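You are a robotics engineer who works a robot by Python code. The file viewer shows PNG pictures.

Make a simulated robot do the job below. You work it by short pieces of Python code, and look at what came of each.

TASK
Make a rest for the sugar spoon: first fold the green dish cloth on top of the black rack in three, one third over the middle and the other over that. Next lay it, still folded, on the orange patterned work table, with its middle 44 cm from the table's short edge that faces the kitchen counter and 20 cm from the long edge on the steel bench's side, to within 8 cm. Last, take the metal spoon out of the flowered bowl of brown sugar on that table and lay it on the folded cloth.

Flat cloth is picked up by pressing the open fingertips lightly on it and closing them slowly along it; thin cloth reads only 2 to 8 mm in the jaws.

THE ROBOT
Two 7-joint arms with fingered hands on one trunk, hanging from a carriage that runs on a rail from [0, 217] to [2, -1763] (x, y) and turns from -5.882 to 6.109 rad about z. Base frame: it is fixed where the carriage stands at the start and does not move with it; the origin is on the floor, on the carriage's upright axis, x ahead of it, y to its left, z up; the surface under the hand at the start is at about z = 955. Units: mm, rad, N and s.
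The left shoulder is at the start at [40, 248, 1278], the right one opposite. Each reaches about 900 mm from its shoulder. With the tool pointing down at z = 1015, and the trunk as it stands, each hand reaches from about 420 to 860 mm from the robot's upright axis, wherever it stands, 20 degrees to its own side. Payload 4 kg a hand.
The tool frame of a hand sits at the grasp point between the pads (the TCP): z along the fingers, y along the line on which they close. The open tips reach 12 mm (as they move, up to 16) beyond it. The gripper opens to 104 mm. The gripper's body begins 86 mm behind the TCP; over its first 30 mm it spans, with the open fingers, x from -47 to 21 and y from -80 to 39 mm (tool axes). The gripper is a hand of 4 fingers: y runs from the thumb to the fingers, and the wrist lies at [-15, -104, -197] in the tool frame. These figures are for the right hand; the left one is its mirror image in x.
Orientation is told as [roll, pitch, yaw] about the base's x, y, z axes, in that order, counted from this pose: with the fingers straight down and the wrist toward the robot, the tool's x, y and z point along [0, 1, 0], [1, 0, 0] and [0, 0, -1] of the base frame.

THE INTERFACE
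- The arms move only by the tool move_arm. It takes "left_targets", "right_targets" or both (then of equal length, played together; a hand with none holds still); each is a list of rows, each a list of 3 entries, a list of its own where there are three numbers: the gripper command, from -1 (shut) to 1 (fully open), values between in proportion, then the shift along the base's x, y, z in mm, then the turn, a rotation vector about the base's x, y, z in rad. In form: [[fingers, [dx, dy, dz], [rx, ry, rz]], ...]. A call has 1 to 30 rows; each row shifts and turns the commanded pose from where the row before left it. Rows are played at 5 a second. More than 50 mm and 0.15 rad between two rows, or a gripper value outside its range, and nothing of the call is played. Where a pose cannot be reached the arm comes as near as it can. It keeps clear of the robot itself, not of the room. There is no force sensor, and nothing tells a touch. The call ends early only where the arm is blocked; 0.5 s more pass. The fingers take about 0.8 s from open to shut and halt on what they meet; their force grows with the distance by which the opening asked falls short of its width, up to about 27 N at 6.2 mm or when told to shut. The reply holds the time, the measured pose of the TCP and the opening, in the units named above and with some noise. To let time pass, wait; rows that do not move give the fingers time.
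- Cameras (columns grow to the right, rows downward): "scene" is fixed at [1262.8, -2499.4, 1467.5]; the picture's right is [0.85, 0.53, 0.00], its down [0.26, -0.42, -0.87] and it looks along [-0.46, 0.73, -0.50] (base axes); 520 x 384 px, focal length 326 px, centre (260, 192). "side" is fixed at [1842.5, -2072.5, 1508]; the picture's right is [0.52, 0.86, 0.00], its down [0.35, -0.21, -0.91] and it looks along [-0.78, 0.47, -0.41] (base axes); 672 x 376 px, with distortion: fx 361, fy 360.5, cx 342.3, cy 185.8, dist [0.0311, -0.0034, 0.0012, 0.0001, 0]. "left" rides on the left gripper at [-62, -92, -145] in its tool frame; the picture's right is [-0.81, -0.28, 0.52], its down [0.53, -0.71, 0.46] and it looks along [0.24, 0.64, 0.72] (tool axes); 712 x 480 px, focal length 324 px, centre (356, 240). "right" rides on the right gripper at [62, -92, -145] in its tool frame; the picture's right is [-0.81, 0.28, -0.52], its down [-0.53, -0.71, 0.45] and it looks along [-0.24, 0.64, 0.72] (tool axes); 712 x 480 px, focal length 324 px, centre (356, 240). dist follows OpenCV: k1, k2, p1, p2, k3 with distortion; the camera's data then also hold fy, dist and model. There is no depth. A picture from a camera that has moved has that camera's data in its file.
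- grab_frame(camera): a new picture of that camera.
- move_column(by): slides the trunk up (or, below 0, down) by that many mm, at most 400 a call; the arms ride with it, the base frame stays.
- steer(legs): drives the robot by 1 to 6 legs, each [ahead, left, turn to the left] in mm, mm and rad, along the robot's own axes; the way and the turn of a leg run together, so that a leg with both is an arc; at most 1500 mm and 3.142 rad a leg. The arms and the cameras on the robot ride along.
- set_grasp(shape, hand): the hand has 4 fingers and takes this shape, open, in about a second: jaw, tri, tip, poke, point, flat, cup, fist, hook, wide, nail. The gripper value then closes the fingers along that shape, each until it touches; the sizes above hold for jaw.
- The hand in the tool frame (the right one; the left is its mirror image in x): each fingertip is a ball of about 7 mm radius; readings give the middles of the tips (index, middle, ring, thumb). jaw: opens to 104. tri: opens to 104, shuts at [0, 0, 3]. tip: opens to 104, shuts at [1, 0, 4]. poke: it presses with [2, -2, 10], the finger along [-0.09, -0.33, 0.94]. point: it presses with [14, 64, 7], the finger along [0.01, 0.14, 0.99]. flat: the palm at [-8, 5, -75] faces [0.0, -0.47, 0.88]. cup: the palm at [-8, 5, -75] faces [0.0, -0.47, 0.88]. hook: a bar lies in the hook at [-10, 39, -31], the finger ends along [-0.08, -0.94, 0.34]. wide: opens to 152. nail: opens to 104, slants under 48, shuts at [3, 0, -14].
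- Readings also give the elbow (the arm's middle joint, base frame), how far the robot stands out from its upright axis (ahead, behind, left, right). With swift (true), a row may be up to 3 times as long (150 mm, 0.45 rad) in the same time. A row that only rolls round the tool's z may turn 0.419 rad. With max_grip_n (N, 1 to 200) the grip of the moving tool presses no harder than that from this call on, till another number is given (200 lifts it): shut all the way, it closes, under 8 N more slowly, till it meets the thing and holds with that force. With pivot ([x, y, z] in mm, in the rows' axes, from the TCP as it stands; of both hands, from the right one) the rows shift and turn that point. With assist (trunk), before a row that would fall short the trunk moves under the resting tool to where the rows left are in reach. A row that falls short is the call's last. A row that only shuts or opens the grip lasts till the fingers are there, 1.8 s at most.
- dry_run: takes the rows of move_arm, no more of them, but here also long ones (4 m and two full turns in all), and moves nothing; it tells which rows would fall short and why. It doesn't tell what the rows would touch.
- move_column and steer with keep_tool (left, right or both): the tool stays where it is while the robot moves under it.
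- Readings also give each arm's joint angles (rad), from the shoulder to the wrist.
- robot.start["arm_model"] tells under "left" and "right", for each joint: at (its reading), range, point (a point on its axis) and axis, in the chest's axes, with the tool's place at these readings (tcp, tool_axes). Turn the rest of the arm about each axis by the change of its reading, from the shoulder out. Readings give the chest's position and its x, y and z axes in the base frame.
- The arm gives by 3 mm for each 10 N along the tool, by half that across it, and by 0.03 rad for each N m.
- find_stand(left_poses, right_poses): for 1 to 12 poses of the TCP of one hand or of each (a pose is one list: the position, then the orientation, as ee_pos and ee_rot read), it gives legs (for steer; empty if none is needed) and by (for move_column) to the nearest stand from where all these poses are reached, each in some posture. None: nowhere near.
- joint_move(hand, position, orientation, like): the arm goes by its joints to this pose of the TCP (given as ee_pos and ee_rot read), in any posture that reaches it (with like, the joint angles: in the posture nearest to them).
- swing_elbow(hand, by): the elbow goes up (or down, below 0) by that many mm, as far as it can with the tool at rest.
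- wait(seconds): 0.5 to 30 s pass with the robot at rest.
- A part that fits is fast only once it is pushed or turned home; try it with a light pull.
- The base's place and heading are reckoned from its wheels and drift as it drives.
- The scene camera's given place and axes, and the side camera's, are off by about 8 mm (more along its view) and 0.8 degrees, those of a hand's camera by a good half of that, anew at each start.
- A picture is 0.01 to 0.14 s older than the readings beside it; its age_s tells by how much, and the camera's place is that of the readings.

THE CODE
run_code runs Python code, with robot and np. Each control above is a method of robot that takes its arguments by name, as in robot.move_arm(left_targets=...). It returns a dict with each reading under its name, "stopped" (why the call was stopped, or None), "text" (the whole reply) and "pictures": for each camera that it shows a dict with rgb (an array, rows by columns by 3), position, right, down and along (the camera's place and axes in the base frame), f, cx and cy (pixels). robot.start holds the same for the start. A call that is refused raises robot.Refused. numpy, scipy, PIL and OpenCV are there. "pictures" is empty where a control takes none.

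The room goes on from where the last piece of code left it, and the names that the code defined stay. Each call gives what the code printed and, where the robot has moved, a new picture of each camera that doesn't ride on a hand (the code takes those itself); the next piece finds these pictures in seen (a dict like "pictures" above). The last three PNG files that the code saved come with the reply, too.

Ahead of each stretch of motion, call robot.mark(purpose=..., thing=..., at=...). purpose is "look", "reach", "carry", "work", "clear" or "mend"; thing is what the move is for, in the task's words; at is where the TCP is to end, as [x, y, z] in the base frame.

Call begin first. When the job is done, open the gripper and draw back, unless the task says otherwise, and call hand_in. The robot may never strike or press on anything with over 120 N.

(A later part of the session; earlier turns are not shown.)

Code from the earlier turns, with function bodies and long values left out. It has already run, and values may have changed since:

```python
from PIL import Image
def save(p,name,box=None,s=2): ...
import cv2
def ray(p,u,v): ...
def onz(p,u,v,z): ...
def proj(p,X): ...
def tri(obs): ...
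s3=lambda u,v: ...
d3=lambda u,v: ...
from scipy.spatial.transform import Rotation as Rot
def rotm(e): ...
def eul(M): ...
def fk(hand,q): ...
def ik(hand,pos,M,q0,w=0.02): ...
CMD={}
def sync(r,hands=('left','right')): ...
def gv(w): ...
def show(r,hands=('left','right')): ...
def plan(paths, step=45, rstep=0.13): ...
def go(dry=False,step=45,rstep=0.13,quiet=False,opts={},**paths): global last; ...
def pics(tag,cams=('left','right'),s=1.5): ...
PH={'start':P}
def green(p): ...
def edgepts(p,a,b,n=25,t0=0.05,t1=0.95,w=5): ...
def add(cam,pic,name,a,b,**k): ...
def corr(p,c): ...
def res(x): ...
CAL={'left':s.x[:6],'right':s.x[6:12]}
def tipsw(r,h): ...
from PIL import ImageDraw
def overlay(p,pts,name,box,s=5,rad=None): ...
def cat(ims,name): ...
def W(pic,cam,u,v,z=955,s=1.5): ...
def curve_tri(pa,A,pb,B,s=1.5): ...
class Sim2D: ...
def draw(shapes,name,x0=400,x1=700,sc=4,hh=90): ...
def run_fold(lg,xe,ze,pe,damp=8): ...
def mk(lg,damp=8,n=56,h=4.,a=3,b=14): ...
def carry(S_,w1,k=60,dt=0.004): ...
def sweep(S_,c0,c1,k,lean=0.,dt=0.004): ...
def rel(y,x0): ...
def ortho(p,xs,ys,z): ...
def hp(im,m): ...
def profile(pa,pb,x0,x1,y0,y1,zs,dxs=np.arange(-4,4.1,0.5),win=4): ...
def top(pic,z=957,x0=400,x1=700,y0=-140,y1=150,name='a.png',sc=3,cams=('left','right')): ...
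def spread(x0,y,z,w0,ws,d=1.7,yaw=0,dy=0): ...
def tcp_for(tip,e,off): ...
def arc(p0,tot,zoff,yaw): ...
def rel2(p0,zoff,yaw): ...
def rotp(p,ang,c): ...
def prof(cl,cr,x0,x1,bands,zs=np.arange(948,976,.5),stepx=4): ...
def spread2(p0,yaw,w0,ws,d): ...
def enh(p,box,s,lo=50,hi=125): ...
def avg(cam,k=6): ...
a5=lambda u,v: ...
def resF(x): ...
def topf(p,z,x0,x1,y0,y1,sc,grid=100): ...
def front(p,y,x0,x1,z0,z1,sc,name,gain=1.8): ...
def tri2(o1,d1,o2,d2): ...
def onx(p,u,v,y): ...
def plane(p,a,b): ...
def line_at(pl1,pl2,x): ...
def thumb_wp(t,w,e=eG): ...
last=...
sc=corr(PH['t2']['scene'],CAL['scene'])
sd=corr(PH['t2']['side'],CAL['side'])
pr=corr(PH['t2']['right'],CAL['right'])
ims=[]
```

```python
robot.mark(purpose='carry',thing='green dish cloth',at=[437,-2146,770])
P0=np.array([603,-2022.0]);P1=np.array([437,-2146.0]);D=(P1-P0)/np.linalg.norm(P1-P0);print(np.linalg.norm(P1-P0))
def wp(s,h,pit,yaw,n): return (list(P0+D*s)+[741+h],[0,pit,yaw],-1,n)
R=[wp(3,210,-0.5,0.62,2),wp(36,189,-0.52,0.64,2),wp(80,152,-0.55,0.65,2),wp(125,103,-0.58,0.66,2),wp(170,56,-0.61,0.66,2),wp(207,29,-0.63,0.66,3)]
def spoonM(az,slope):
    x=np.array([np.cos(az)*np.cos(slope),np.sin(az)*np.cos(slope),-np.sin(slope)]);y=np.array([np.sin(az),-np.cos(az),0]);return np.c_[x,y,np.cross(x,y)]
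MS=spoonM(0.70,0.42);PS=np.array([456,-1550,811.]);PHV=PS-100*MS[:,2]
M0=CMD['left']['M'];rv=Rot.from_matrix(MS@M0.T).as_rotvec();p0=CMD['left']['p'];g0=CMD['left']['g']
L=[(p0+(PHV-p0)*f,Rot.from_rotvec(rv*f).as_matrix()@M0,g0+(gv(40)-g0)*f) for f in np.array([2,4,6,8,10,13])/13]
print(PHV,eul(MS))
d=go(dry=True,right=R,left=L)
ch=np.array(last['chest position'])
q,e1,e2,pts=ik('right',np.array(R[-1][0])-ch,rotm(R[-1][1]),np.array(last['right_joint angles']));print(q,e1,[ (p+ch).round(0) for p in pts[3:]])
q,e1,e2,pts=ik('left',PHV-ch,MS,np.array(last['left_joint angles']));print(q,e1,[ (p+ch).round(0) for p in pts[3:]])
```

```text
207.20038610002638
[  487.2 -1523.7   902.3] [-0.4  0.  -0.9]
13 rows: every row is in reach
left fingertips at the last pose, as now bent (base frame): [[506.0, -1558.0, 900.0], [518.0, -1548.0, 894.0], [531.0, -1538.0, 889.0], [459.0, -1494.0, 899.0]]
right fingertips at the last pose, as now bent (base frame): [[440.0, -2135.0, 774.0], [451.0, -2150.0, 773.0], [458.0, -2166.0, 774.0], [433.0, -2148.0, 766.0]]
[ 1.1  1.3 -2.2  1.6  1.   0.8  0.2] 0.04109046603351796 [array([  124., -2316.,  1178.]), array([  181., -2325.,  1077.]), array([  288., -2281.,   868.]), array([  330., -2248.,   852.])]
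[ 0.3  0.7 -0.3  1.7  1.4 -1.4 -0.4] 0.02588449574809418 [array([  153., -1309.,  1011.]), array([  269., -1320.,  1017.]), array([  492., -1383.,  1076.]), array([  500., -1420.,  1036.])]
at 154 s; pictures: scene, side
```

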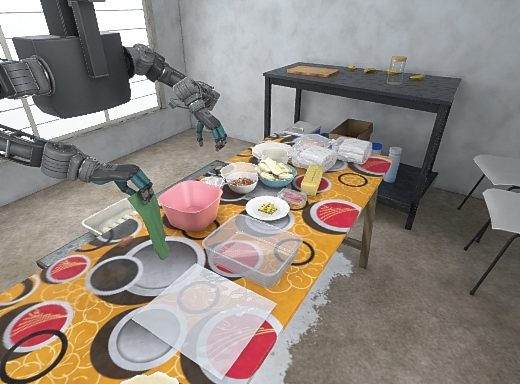

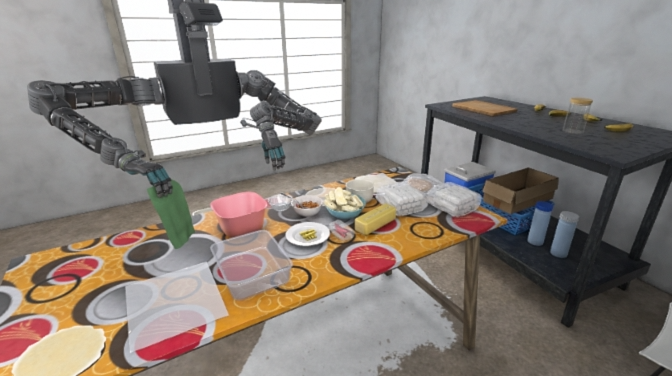

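```python
r=go(right=R,left=L,opts={'max_grip_n':15})
pics('u0')
for c in ('scene','side'): PH['u0'][c]=robot.grab_frame(camera=c)['pictures'][c]
def fixedcrop(tag,name='c.png'):
    cat([Image.fromarray(PH[tag]['scene']['rgb']).crop((70,215,200,315)).resize((780,600),Image.BICUBIC),Image.fromarray(PH[tag]['side']['rgb']).crop((95,205,225,305)).resize((780,600),Image.BICUBIC)],name)
fixedcrop('u0')
```

```text
t 157.2 stopped None base [-2.2, -1761.5, 0.001] chest [3.1, -1760.3, 1238.0]
right [437.9, -2146.4, 770.9] [0.002, -0.628, 0.654] w 8.4 cmd [  437.2 -2145.9   770. ] elbow [56.0, -2315.0, 1132.9] 
   tips [[7.0, 10.1, 3.2], [-11.8, 8.9, 3.5], [-28.8, 6.0, -0.3], [1.6, -5.0, 1.1]] q [-0.086, 1.309, -0.766, 1.578, 0.497, 0.606, 0.473]
left [485.3, -1523.4, 901.4] [-0.422, -0.002, -0.875] w 40.6 cmd [  487.2 -1523.7   902.3] elbow [163.6, -1254.0, 1075.9] 
   tips [[-5.6, 27.2, 4.3], [10.7, 26.8, 3.8], [27.4, 27.9, 1.1], [0.0, -28.1, 3.1]] q [0.522, 0.969, -0.637, 1.691, 1.693, -1.173, -0.405]
at 157 s; pictures: scene, side, left.png, right.png, c.png
```

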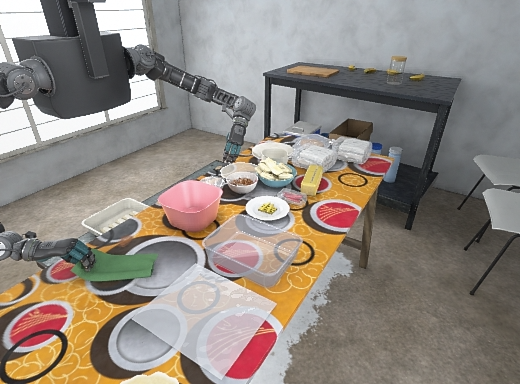

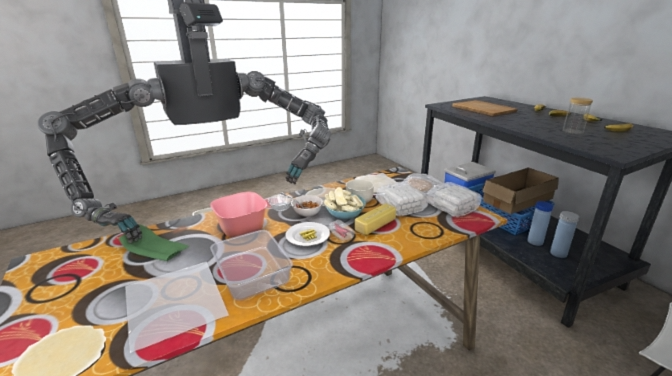

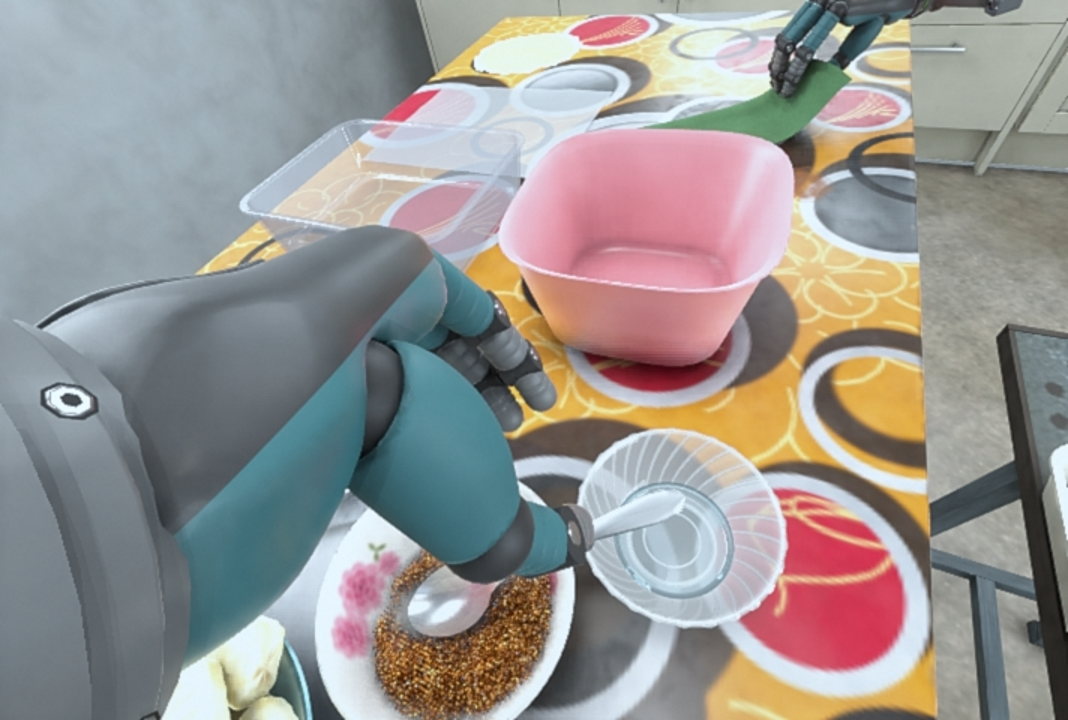

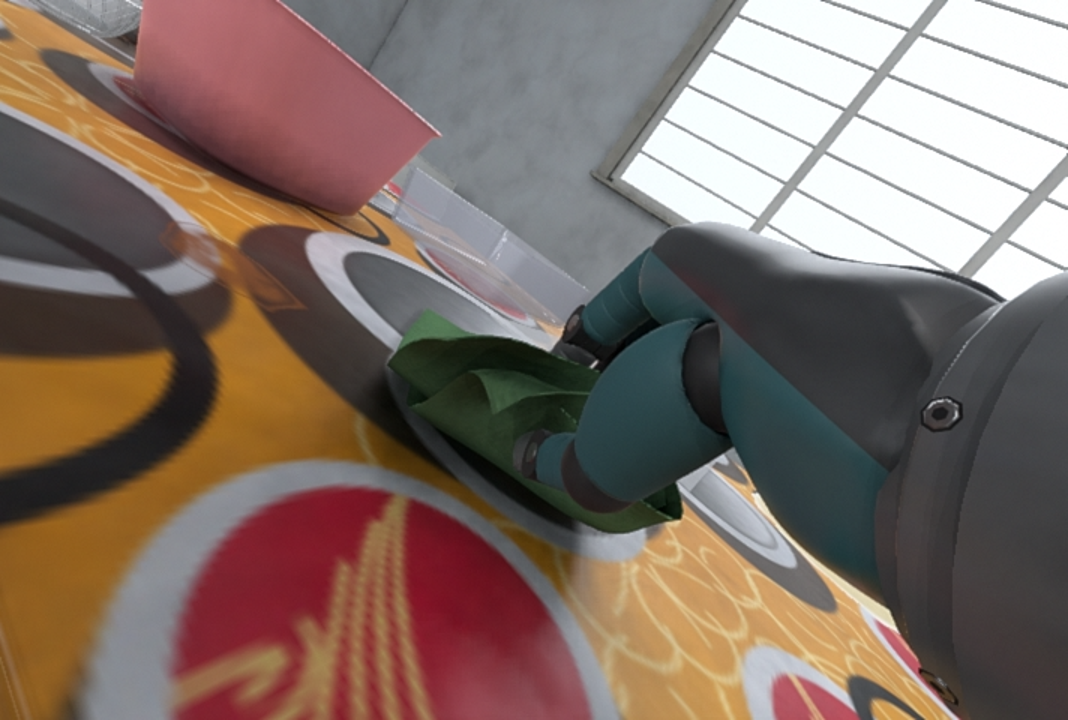

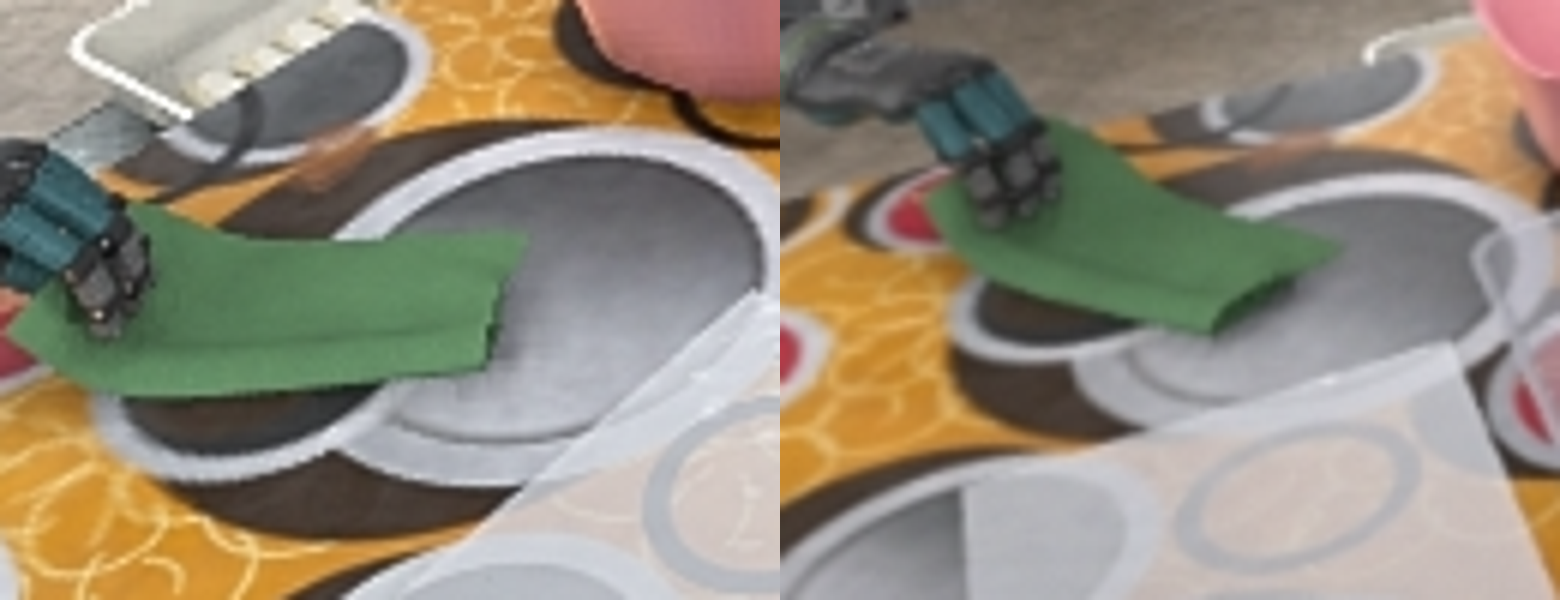

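```python
sc=corr(PH['u0']['scene'],CAL['scene']); sd=corr(PH['u0']['side'],CAL['side'])
def fx(a,b): return tri([(sc,70+a[0]/6,215+a[1]/6),(sd,95+(b[0]-780)/6,205+b[1]/6)])
c=[fx((530,233),(1345,243)),fx((487,369),(1213,333)),fx((8,328),(925,197))]
for x in c: print(x)
print(onz(sc,70+530/6,215+233/6,743),onz(sc,70+487/6,215+369/6,745))
pl=corr(PH['u0']['left'],CAL['left'])
for uv in [(503,18),(800,12),(912,60),(920,300),(935,650)]: print(uv,onz(pl,uv[0]/1.5,uv[1]/1.5,741))
```

```text
(array([  552.7, -1982.4,   745.9]), [0.7, 0.7])
(array([  611.3, -2065.1,   745.6]), [0.5, 0.5])
(array([  435.7, -2196.9,   787.7]), [0.1, 0.1])
[  550.7 -1981.    743. ] [  611.4 -2065.3   745. ]
(503, 18) [ 1031.4 -2525.3   741. ]
(800, 12) [  456.5 -2526.7   741. ]
(912, 60) [  297.4 -2328.7   741. ]
(920, 300) [  299.3 -1837.1   741. ]
(935, 650) [  298.8 -1564.7   741. ]
at 157 s; pictures: none, as the robot has not moved
```

```python
robot.mark(purpose='clear',thing='green dish cloth',at=[365,-2200,880])
B=np.array([437.2,-2145.9]);
def bw(s,z,g,n,e=None): return (list(B+D*s)+[z],e,g,n)
R=[bw(0,773,gv(22),2),bw(6,776,gv(36),2),bw(30,777,gv(42),2),bw(62,780,gv(44),2),bw(82,815,None,2),bw(90,880,None,2)]
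d=go(dry=True,right=R)
if 'every row is in reach' in d['text']:
    r=go(right=R)
    pics('u1')
    for c in ('scene','side'): PH['u1'][c]=robot.grab_frame(camera=c)['pictures'][c]
    fixedcrop('u1')
```

```text
12 rows: every row is in reach
right fingertips at the last pose, as now bent (base frame): [[368.0, -2189.0, 884.0], [379.0, -2204.0, 883.0], [386.0, -2220.0, 884.0], [361.0, -2202.0, 876.0]]
t 160.1 stopped None base [-2.2, -1761.5, 0.001] chest [3.0, -1760.3, 1237.9]
right [362.2, -2201.7, 881.3] [0.003, -0.624, 0.654] w 42.3 cmd [  365.1 -2199.8   880. ] elbow [86.3, -2323.4, 1307.8] 
   tips [[5.9, 28.9, 4.0], [-11.5, 29.0, 3.8], [-28.0, 29.1, 0.1], [-0.5, -29.7, 3.0]] q [-0.297, 1.888, -0.881, 1.873, 1.03, 0.962, 0.213]
at 160 s; pictures: scene, side, left.png, right.png, c.png
```

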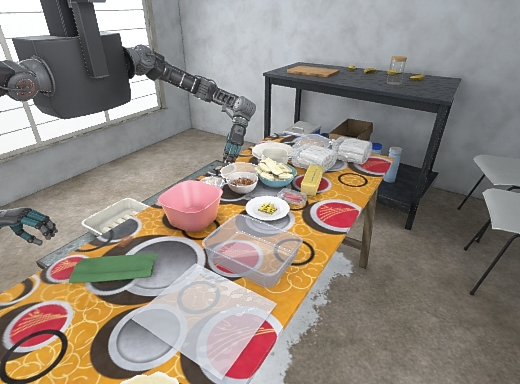

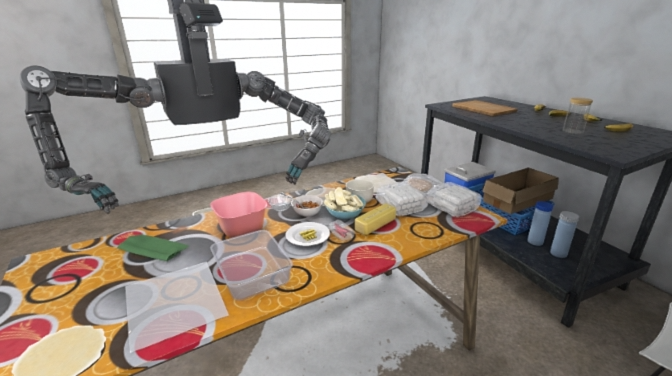

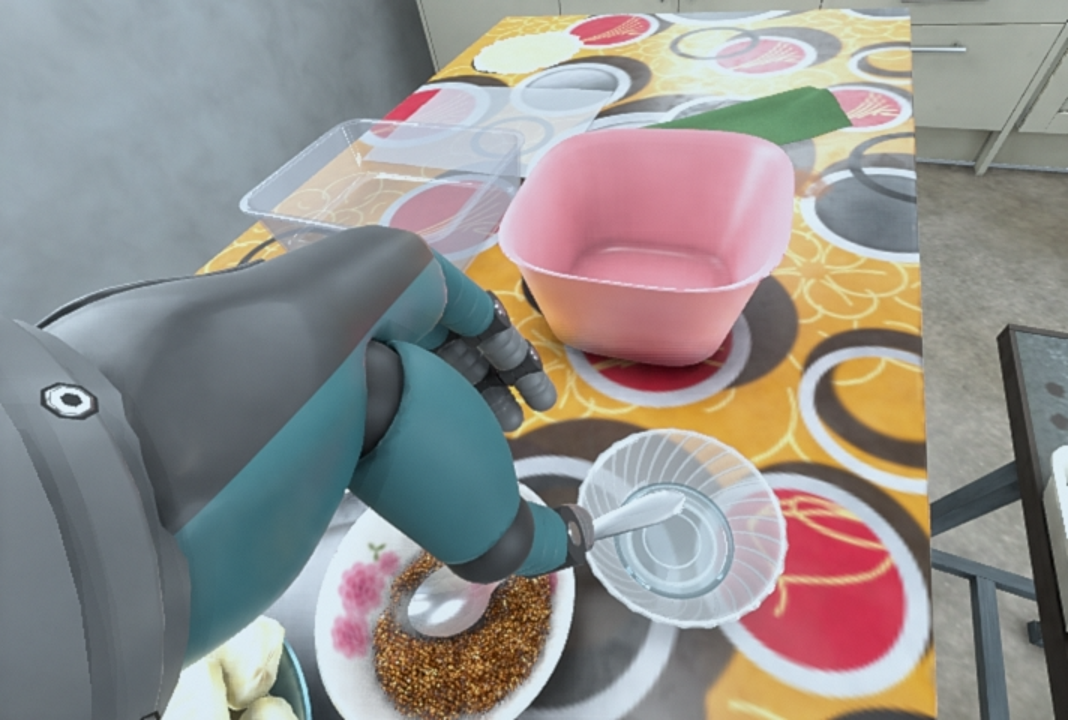

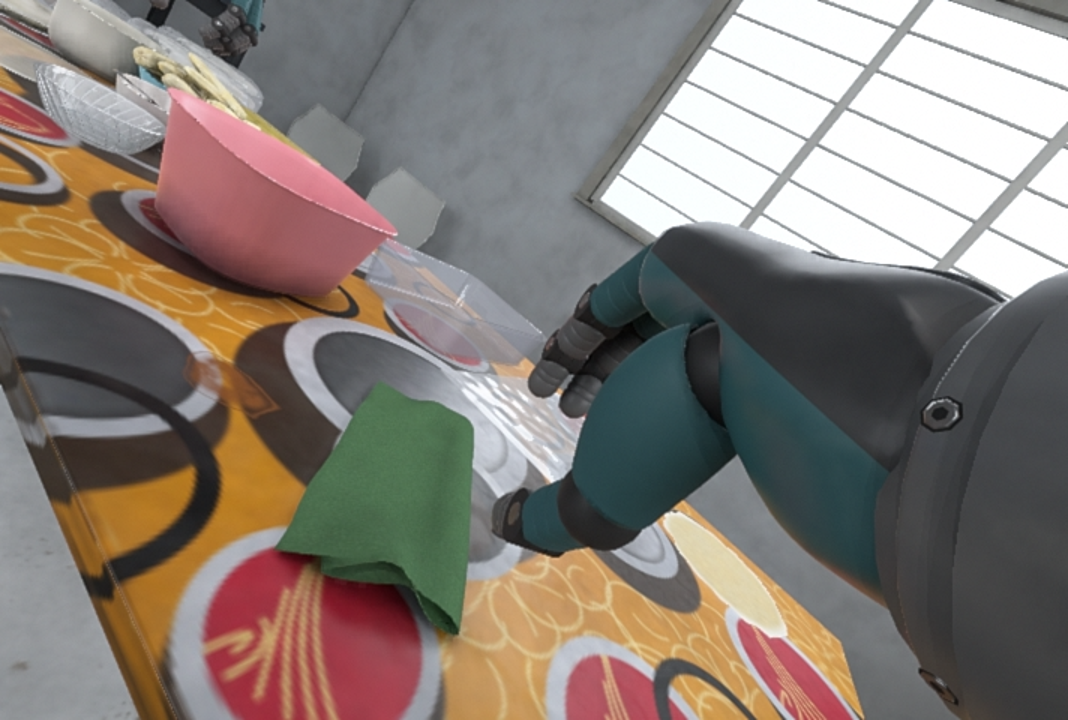

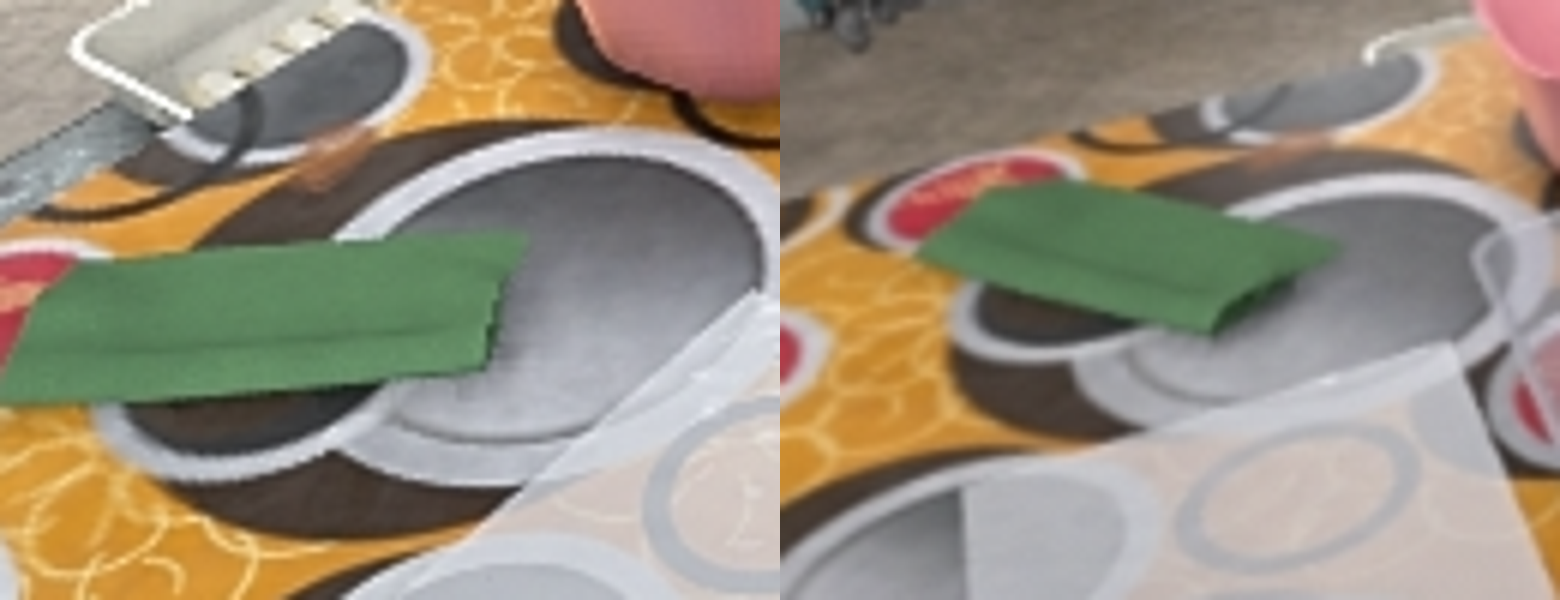

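```python
sc=corr(PH['u1']['scene'],CAL['scene']); sd=corr(PH['u1']['side'],CAL['side']); pr=corr(PH['u1']['right'],CAL['right'])
cat([topf(p,746,320,700,-2280,-1900,1.5,grid=50) for p in (sc,sd,pr)],'a.png')
save(PH['u1']['left'],'b.png',box=(240,280,490,480),s=5)
ims=[topf(corr(PH[t]['left'],CAL['left']),815,400,600,-1620,-1430,2.8,grid=20) for t in ('t1','t2','u1')]
cat(ims,'c.png'); print(corr(PH['u1']['left'],CAL['left'])['position'])
```

```text
[  433.3 -1454.8  1058.5]
at 160 s; pictures: a.png, b.png, c.png
```

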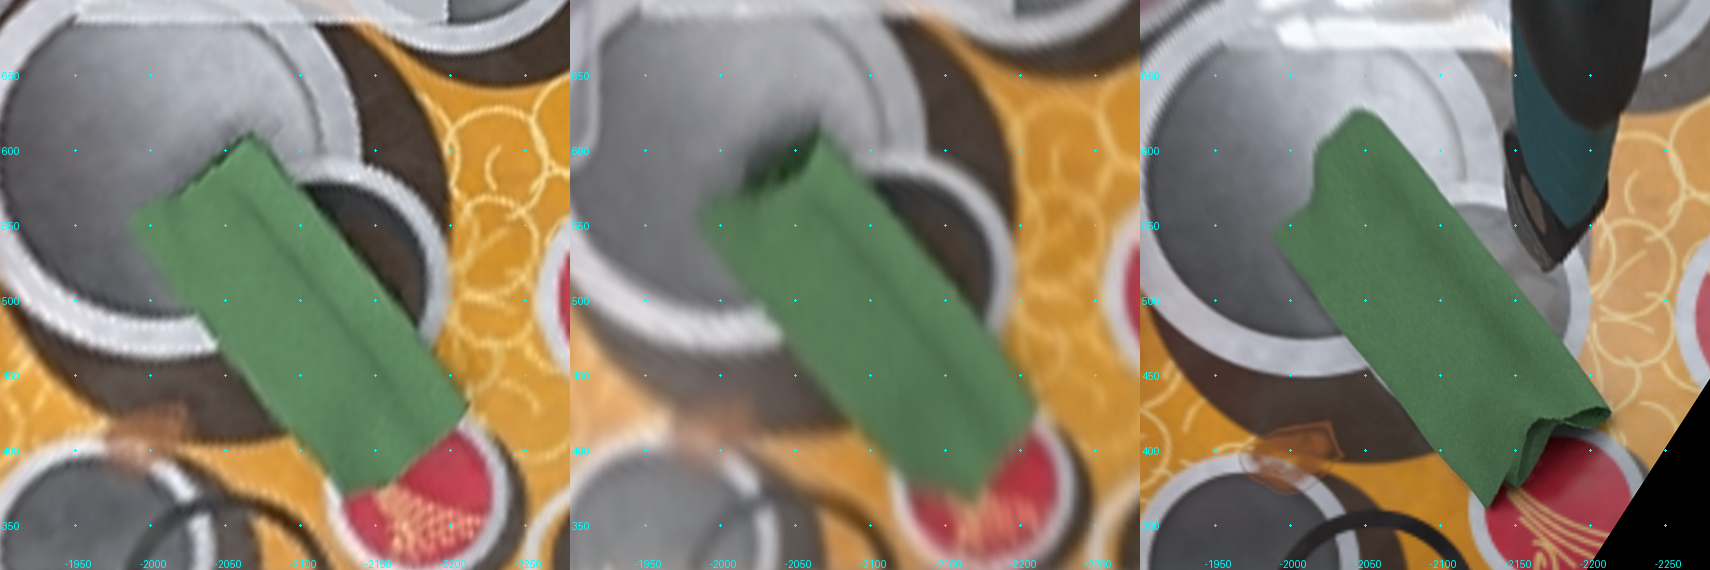

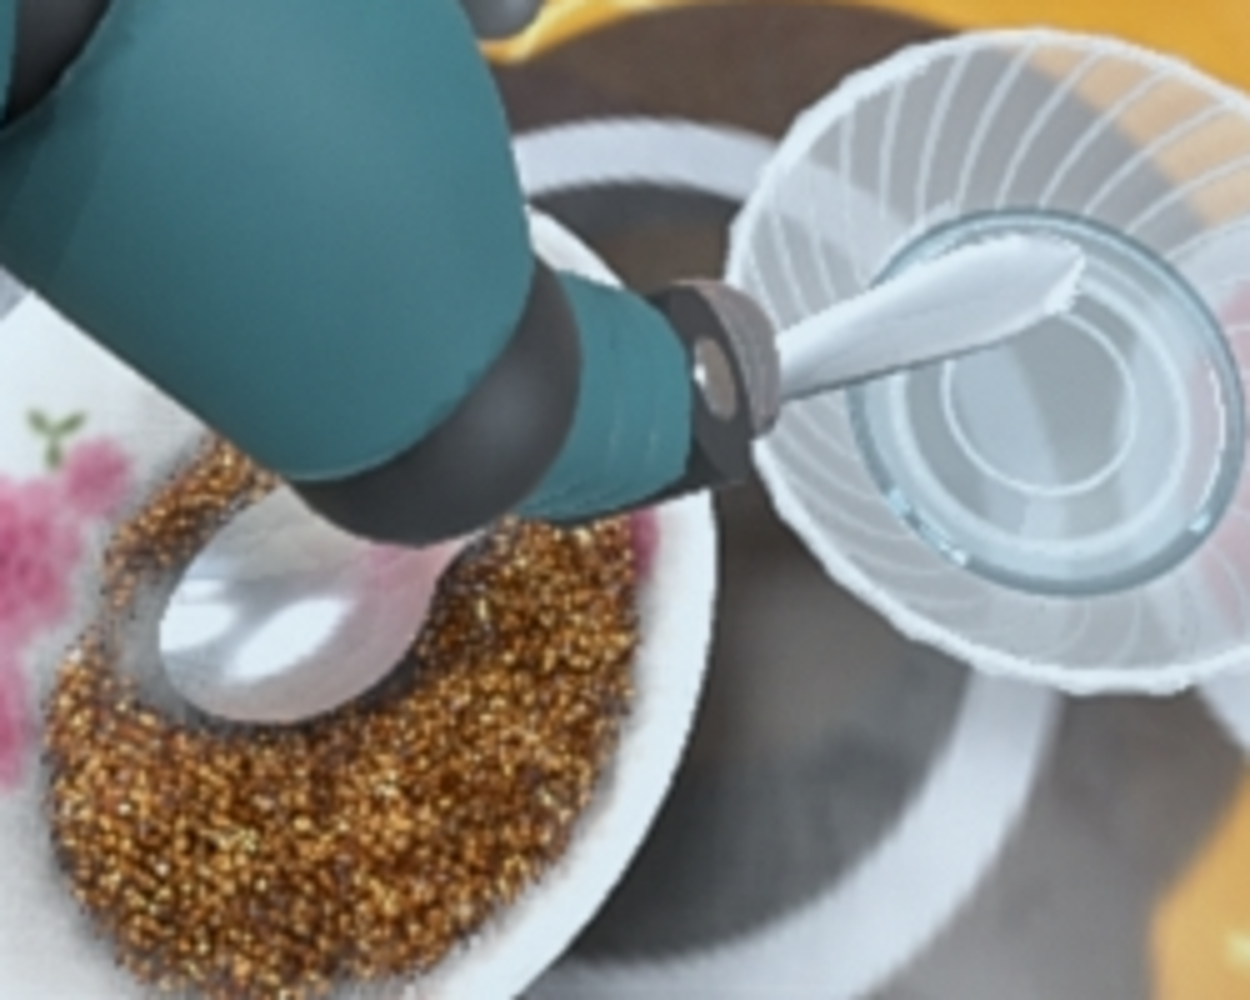

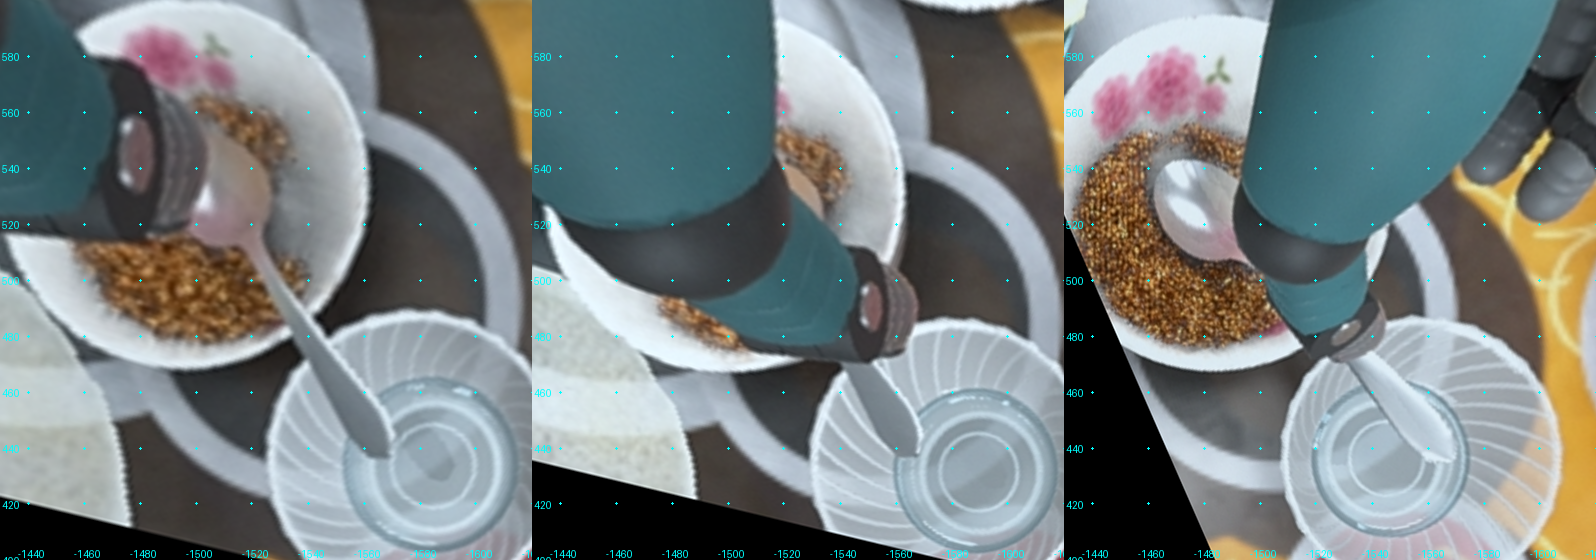

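```python
P={t:corr(PH[t]['left'],CAL['left']) for t in ('t0','t1','t2','u1')}
# render orthos along the handle for several planes: u along the handle, v across
E=np.array([439,-1565,815.5])
def strip(p,az,slope,sc=6,E=E):
    M=spoonM(az,slope);us=np.arange(-15,175,1/sc);vs=np.arange(-22,22,1/sc)
    V,U=np.meshgrid(vs,us,indexing='ij');X=(E+U[...,None]*M[:,0]+V[...,None]*M[:,1]).reshape(-1,3)
    uv=proj(p,X).astype(np.float32)-0.5
    im=Image.fromarray(cv2.remap(p['rgb'],uv[0].reshape(U.shape),uv[1].reshape(U.shape),cv2.INTER_CUBIC));d=ImageDraw.Draw(im)
    for u in range(0,175,10): d.ellipse([(u+15)*sc-1,22*sc-1,(u+15)*sc+1,22*sc+1],fill='red'); d.text(((u+15)*sc-5,2),str(u),fill='blue')
    return im
def vcat(ims,name):
    o=Image.new('RGB',(max(i.width for i in ims),sum(i.height for i in ims)));y=0
    for i in ims:o.paste(i,(0,y));y+=i.height
    o.save(name)
vcat([strip(P[t],0.70,0.45) for t in ('t0','t1','t2','u1')],'a.png')
```

```text
at 160 s; pictures: a.png
```

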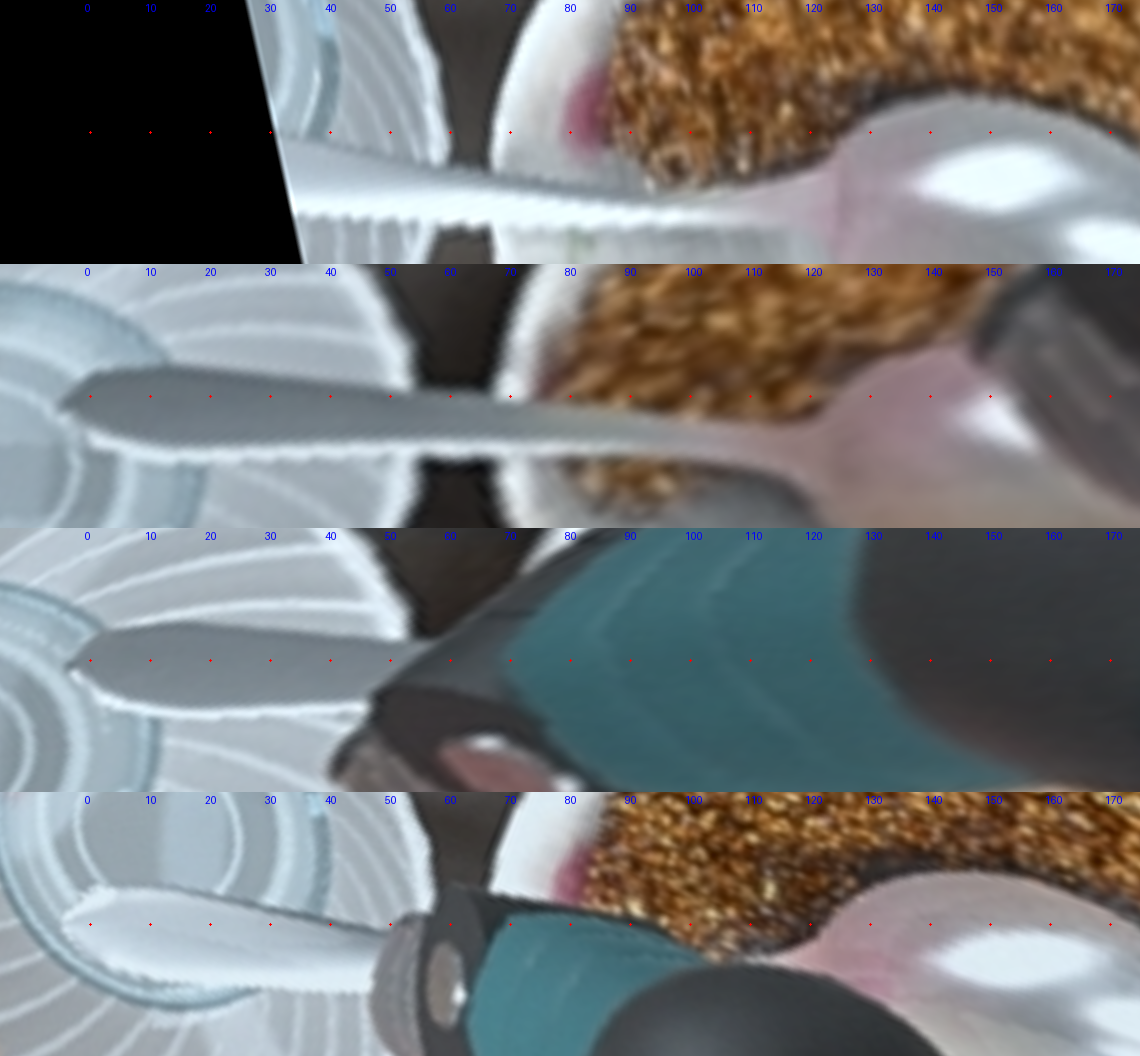

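```python
MS=spoonM(0.635,0.33);PP=np.array([458.3,-1552,806.]);PT=PP-3*MS[:,2]
robot.mark(purpose='reach',thing='metal spoon',at=[float(v) for v in PT.round(0)])
off=np.array([1.5,-0.3,0.9])
L=[(PT-22*MS[:,2]+off,MS,gv(36),4)]
d=go(dry=True,left=L)
if 'every row is in reach' in d['text']:
    r=go(left=L)
    pics('v0',['left']); print(tipsw(r,'left'))
    P['v0']=corr(PH['v0']['left'],CAL['left'])
    vcat([strip(P[t],0.635,0.30,E=PP-25*spoonM(0.635,0.30)[:,0]+[0,0,1]) for t in ('t2','u1','v0')],'a.png');print(P['v0']['position'])
```

```text
4 rows: every row is in reach
left fingertips at the last pose, as now bent (base frame): [[476.0, -1573.0, 828.0], [489.0, -1563.0, 823.0], [502.0, -1555.0, 820.0], [448.0, -1525.0, 827.0]]
t 161.4 stopped None base [-2.2, -1761.5, 0.001] chest [3.1, -1760.2, 1238.0]
left [466.0, -1545.3, 829.6] [-0.339, -0.001, -0.933] w 36.5 cmd [  466.3 -1547.5   830.6] elbow [150.5, -1264.5, 1053.7] 
   tips [[-5.5, 25.1, 3.8], [10.8, 24.6, 4.6], [26.8, 26.3, 0.3], [1.4, -26.4, 3.6]] q [0.426, 0.923, -0.702, 1.705, 1.564, -1.045, -0.492]
[[  475.8 -1569.3   827.9]
 [  487.6 -1559.9   821.7]
 [  501.9 -1551.4   820.4]
 [  450.4 -1524.    825.7]]
[  406.3 -1481.9   985.7]
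at 161 s; pictures: scene, side, left.png, a.png
```

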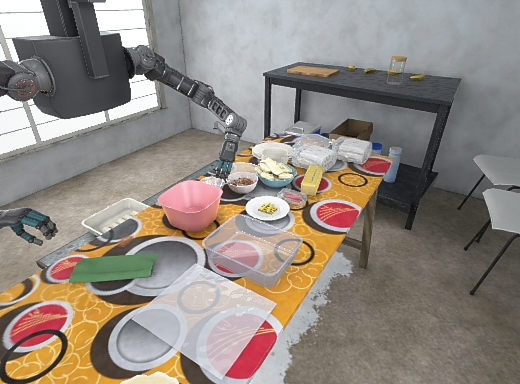

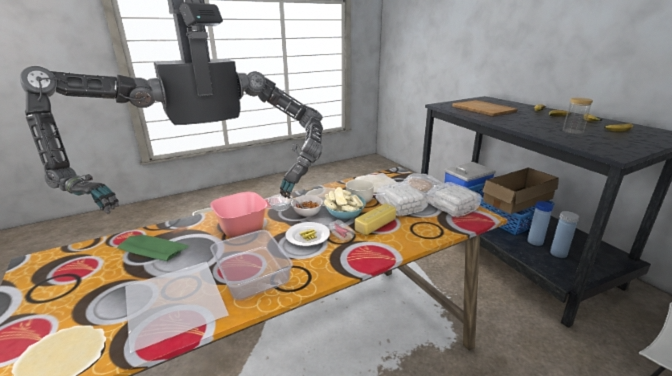

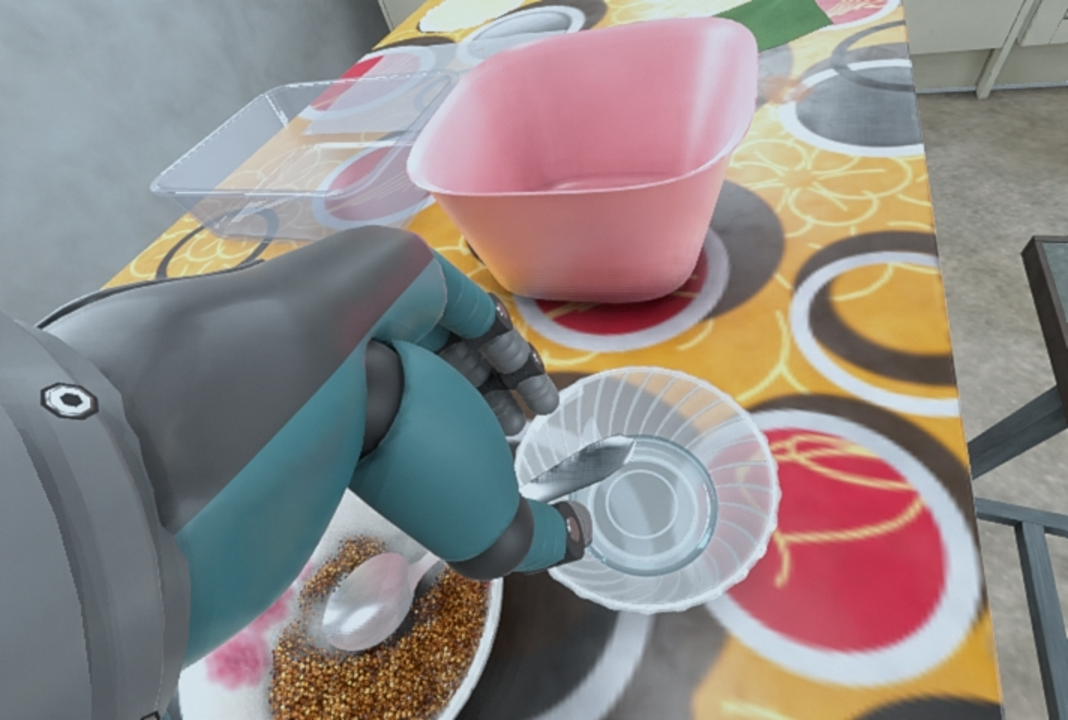

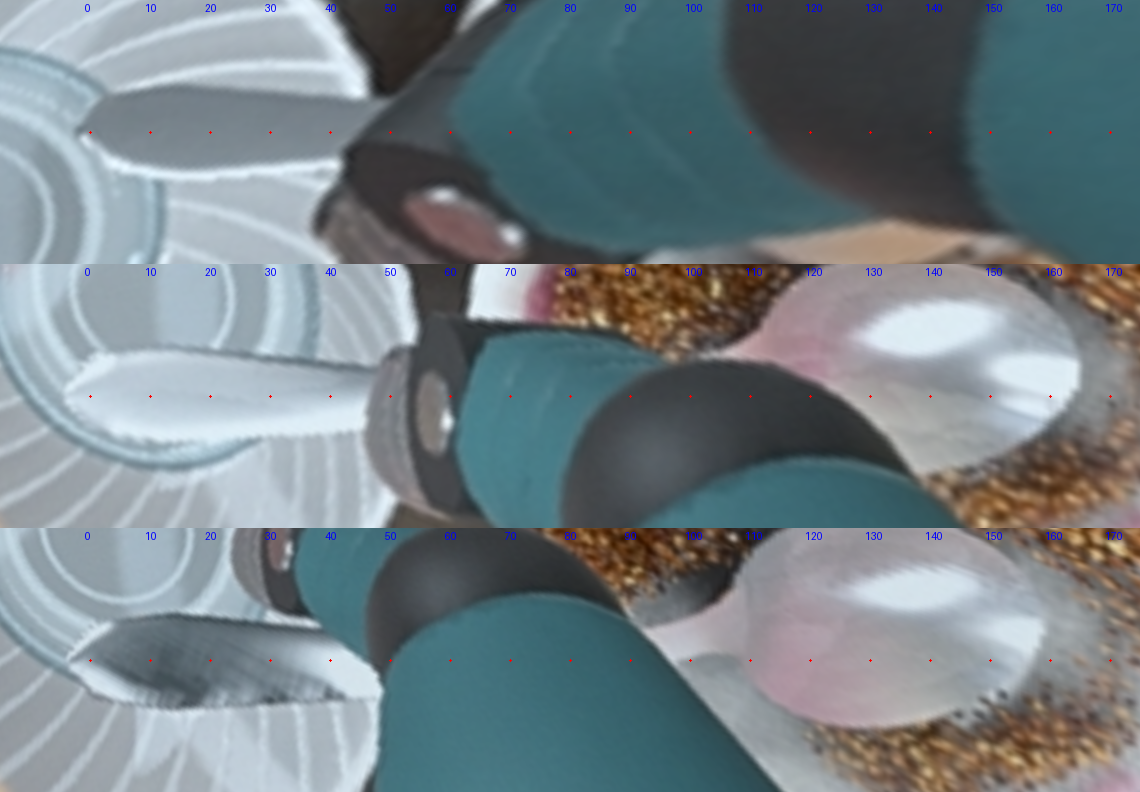

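```python
off=np.array([0.5,-1.6,1.0])
r=go(left=[(PT+off,MS,gv(32),3),(None,None,gv(20),2),(None,None,-1,1),(None,None,-1,2)],opts={'max_grip_n':12})
pics('v1',['left']); print(tipsw(r,'left'),PT)
save(PH['v1']['left'],'b.png',box=(240,200,490,440),s=4)
```

```text
t 164.5 stopped None base [-2.2, -1761.5, 0.001] chest [3.1, -1760.3, 1238.0]
left [458.3, -1552.5, 808.8] [-0.339, 0.0, -0.933] w 0.0 cmd [  459.6 -1553.    809.8] elbow [148.7, -1269.5, 1048.1] 
   tips [[-5.9, 5.1, 4.1], [11.0, 4.5, 3.8], [26.3, 3.9, -0.3], [-0.7, -9.5, 2.9]] q [0.398, 0.904, -0.716, 1.691, 1.543, -1.014, -0.506]
[[  455.8 -1560.7   806.9]
 [  468.3 -1550.7   801.6]
 [  480.6 -1540.8   800.3]
 [  451.3 -1545.8   806.3]] [  459.1 -1551.4   808.8]
at 165 s; pictures: scene, side, left.png, b.png
```

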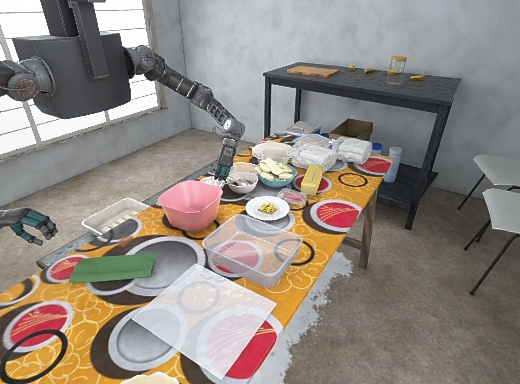

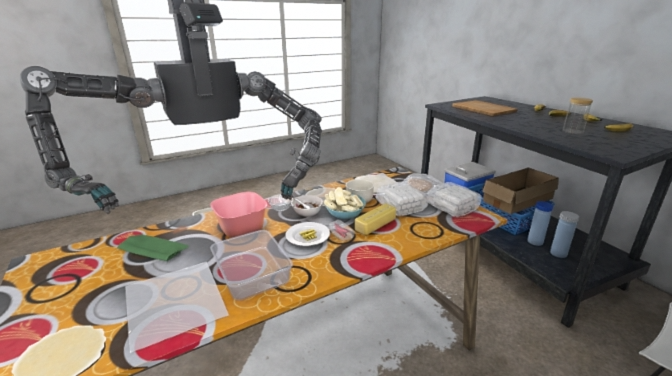

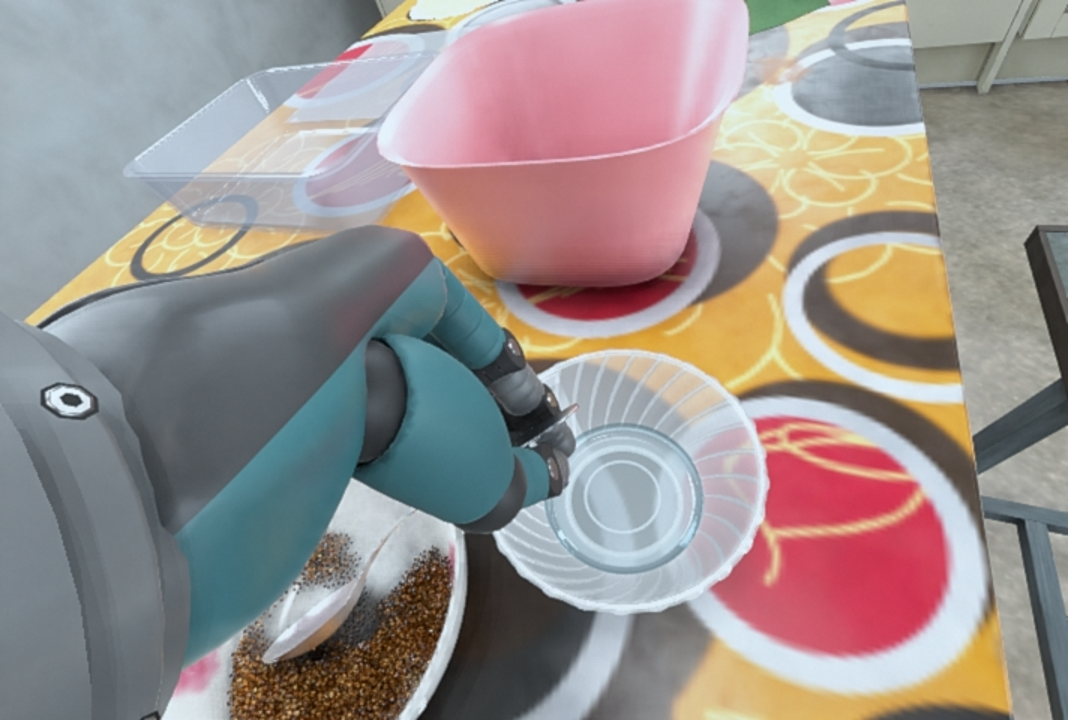

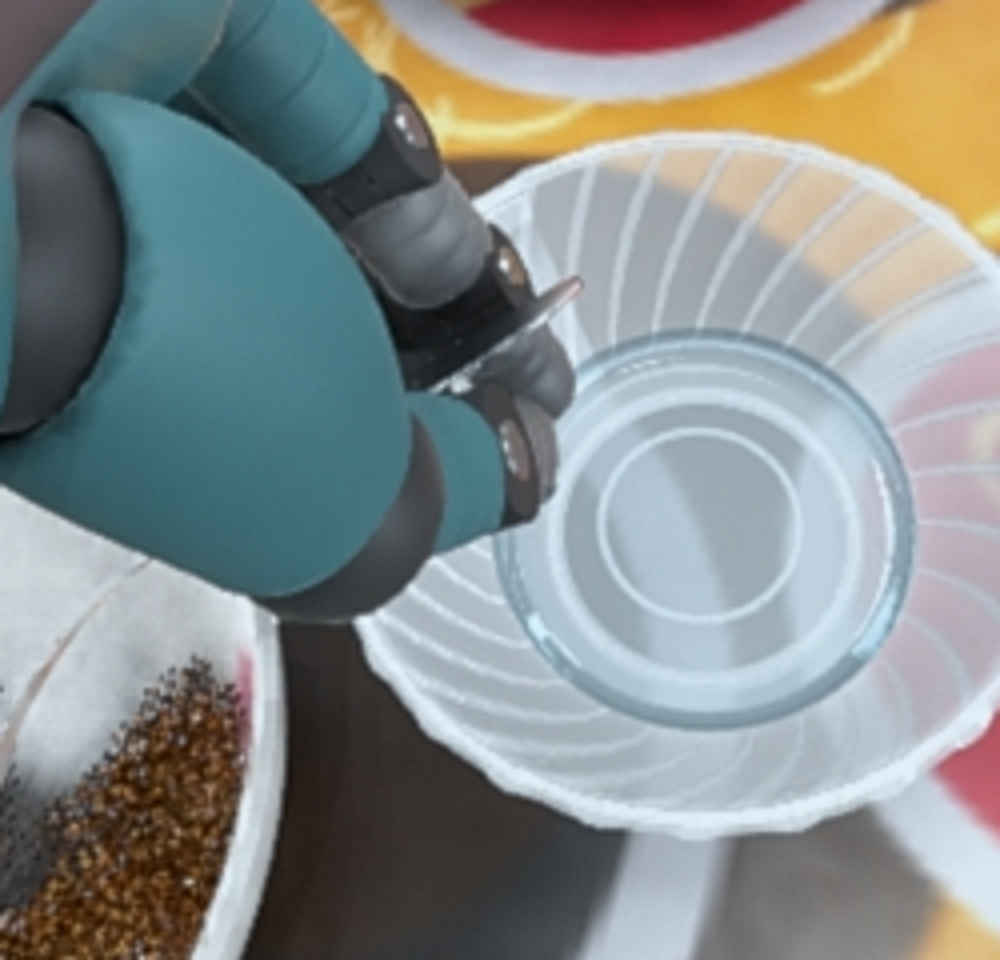

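```python
P['v1']=corr(PH['v1']['left'],CAL['left'])
tcp=np.array(last['left_ee_pos']);Mt=rotm(last['left_ee_rot'])
def toolray(p,u,v,y,tcp=tcp,Mt=Mt):
    o,d=ray(p,u,v);o=Mt.T@(o-tcp);d=Mt.T@d;return (o+d*(y-o[1])/d[1]).round(1)
for name,(u,v) in {'end':(240+582/4,200+280/4),'near thumb':(240+440/4,200+385/4),'neck':(240+60/4,200+650/4),'bowl tip':(265/1.5,660/1.5)}.items():
    print(name,[toolray(P['v1'],u,v,y) for y in (-5,0,5,10)])
for c in ('scene','side'): PH['v1'][c]=robot.grab_frame(camera=c)['pictures'][c]
cat([Image.fromarray(PH['v1']['scene']['rgb']).crop((200,150,270,205)).resize((840,660),Image.BICUBIC),Image.fromarray(PH['v1']['side']['rgb']).crop((262,172,332,227)).resize((840,660),Image.BICUBIC)],'c.png')
im=Image.fromarray(np.clip(PH['v1']['left']['rgb'].astype(float)*1.4,0,255).astype(np.uint8))
cat([im.crop((315,235,405,345)).resize((720,880),Image.LANCZOS),Image.fromarray(PH['v1']['left']['rgb']).crop((140,320,320,480)).resize((990,880),Image.LANCZOS)],'b.png')
```

```text
end [array([-26.7,  -5. , -23.7]), array([-24.8,   0. , -16.3]), array([-22.8,   5. ,  -8.9]), array([-20.8,  10. ,  -1.5])]
near thumb [array([ -4.3,  -5. , -20.2]), array([ -1. ,   0. , -12.6]), array([ 2.4,  5. , -5. ]), array([ 5.7, 10. ,  2.6])]
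neck [array([ 65.9,  -5. , -12.4]), array([73.5,  0. , -4.3]), array([81.2,  5. ,  3.8]), array([88.8, 10. , 11.8])]
bowl tip [array([179. ,  -5. ,  23.8]), array([193.5,   0. ,  34.1]), array([208.1,   5. ,  44.4]), array([222.7,  10. ,  54.7])]
at 166 s; pictures: c.png, b.png
```

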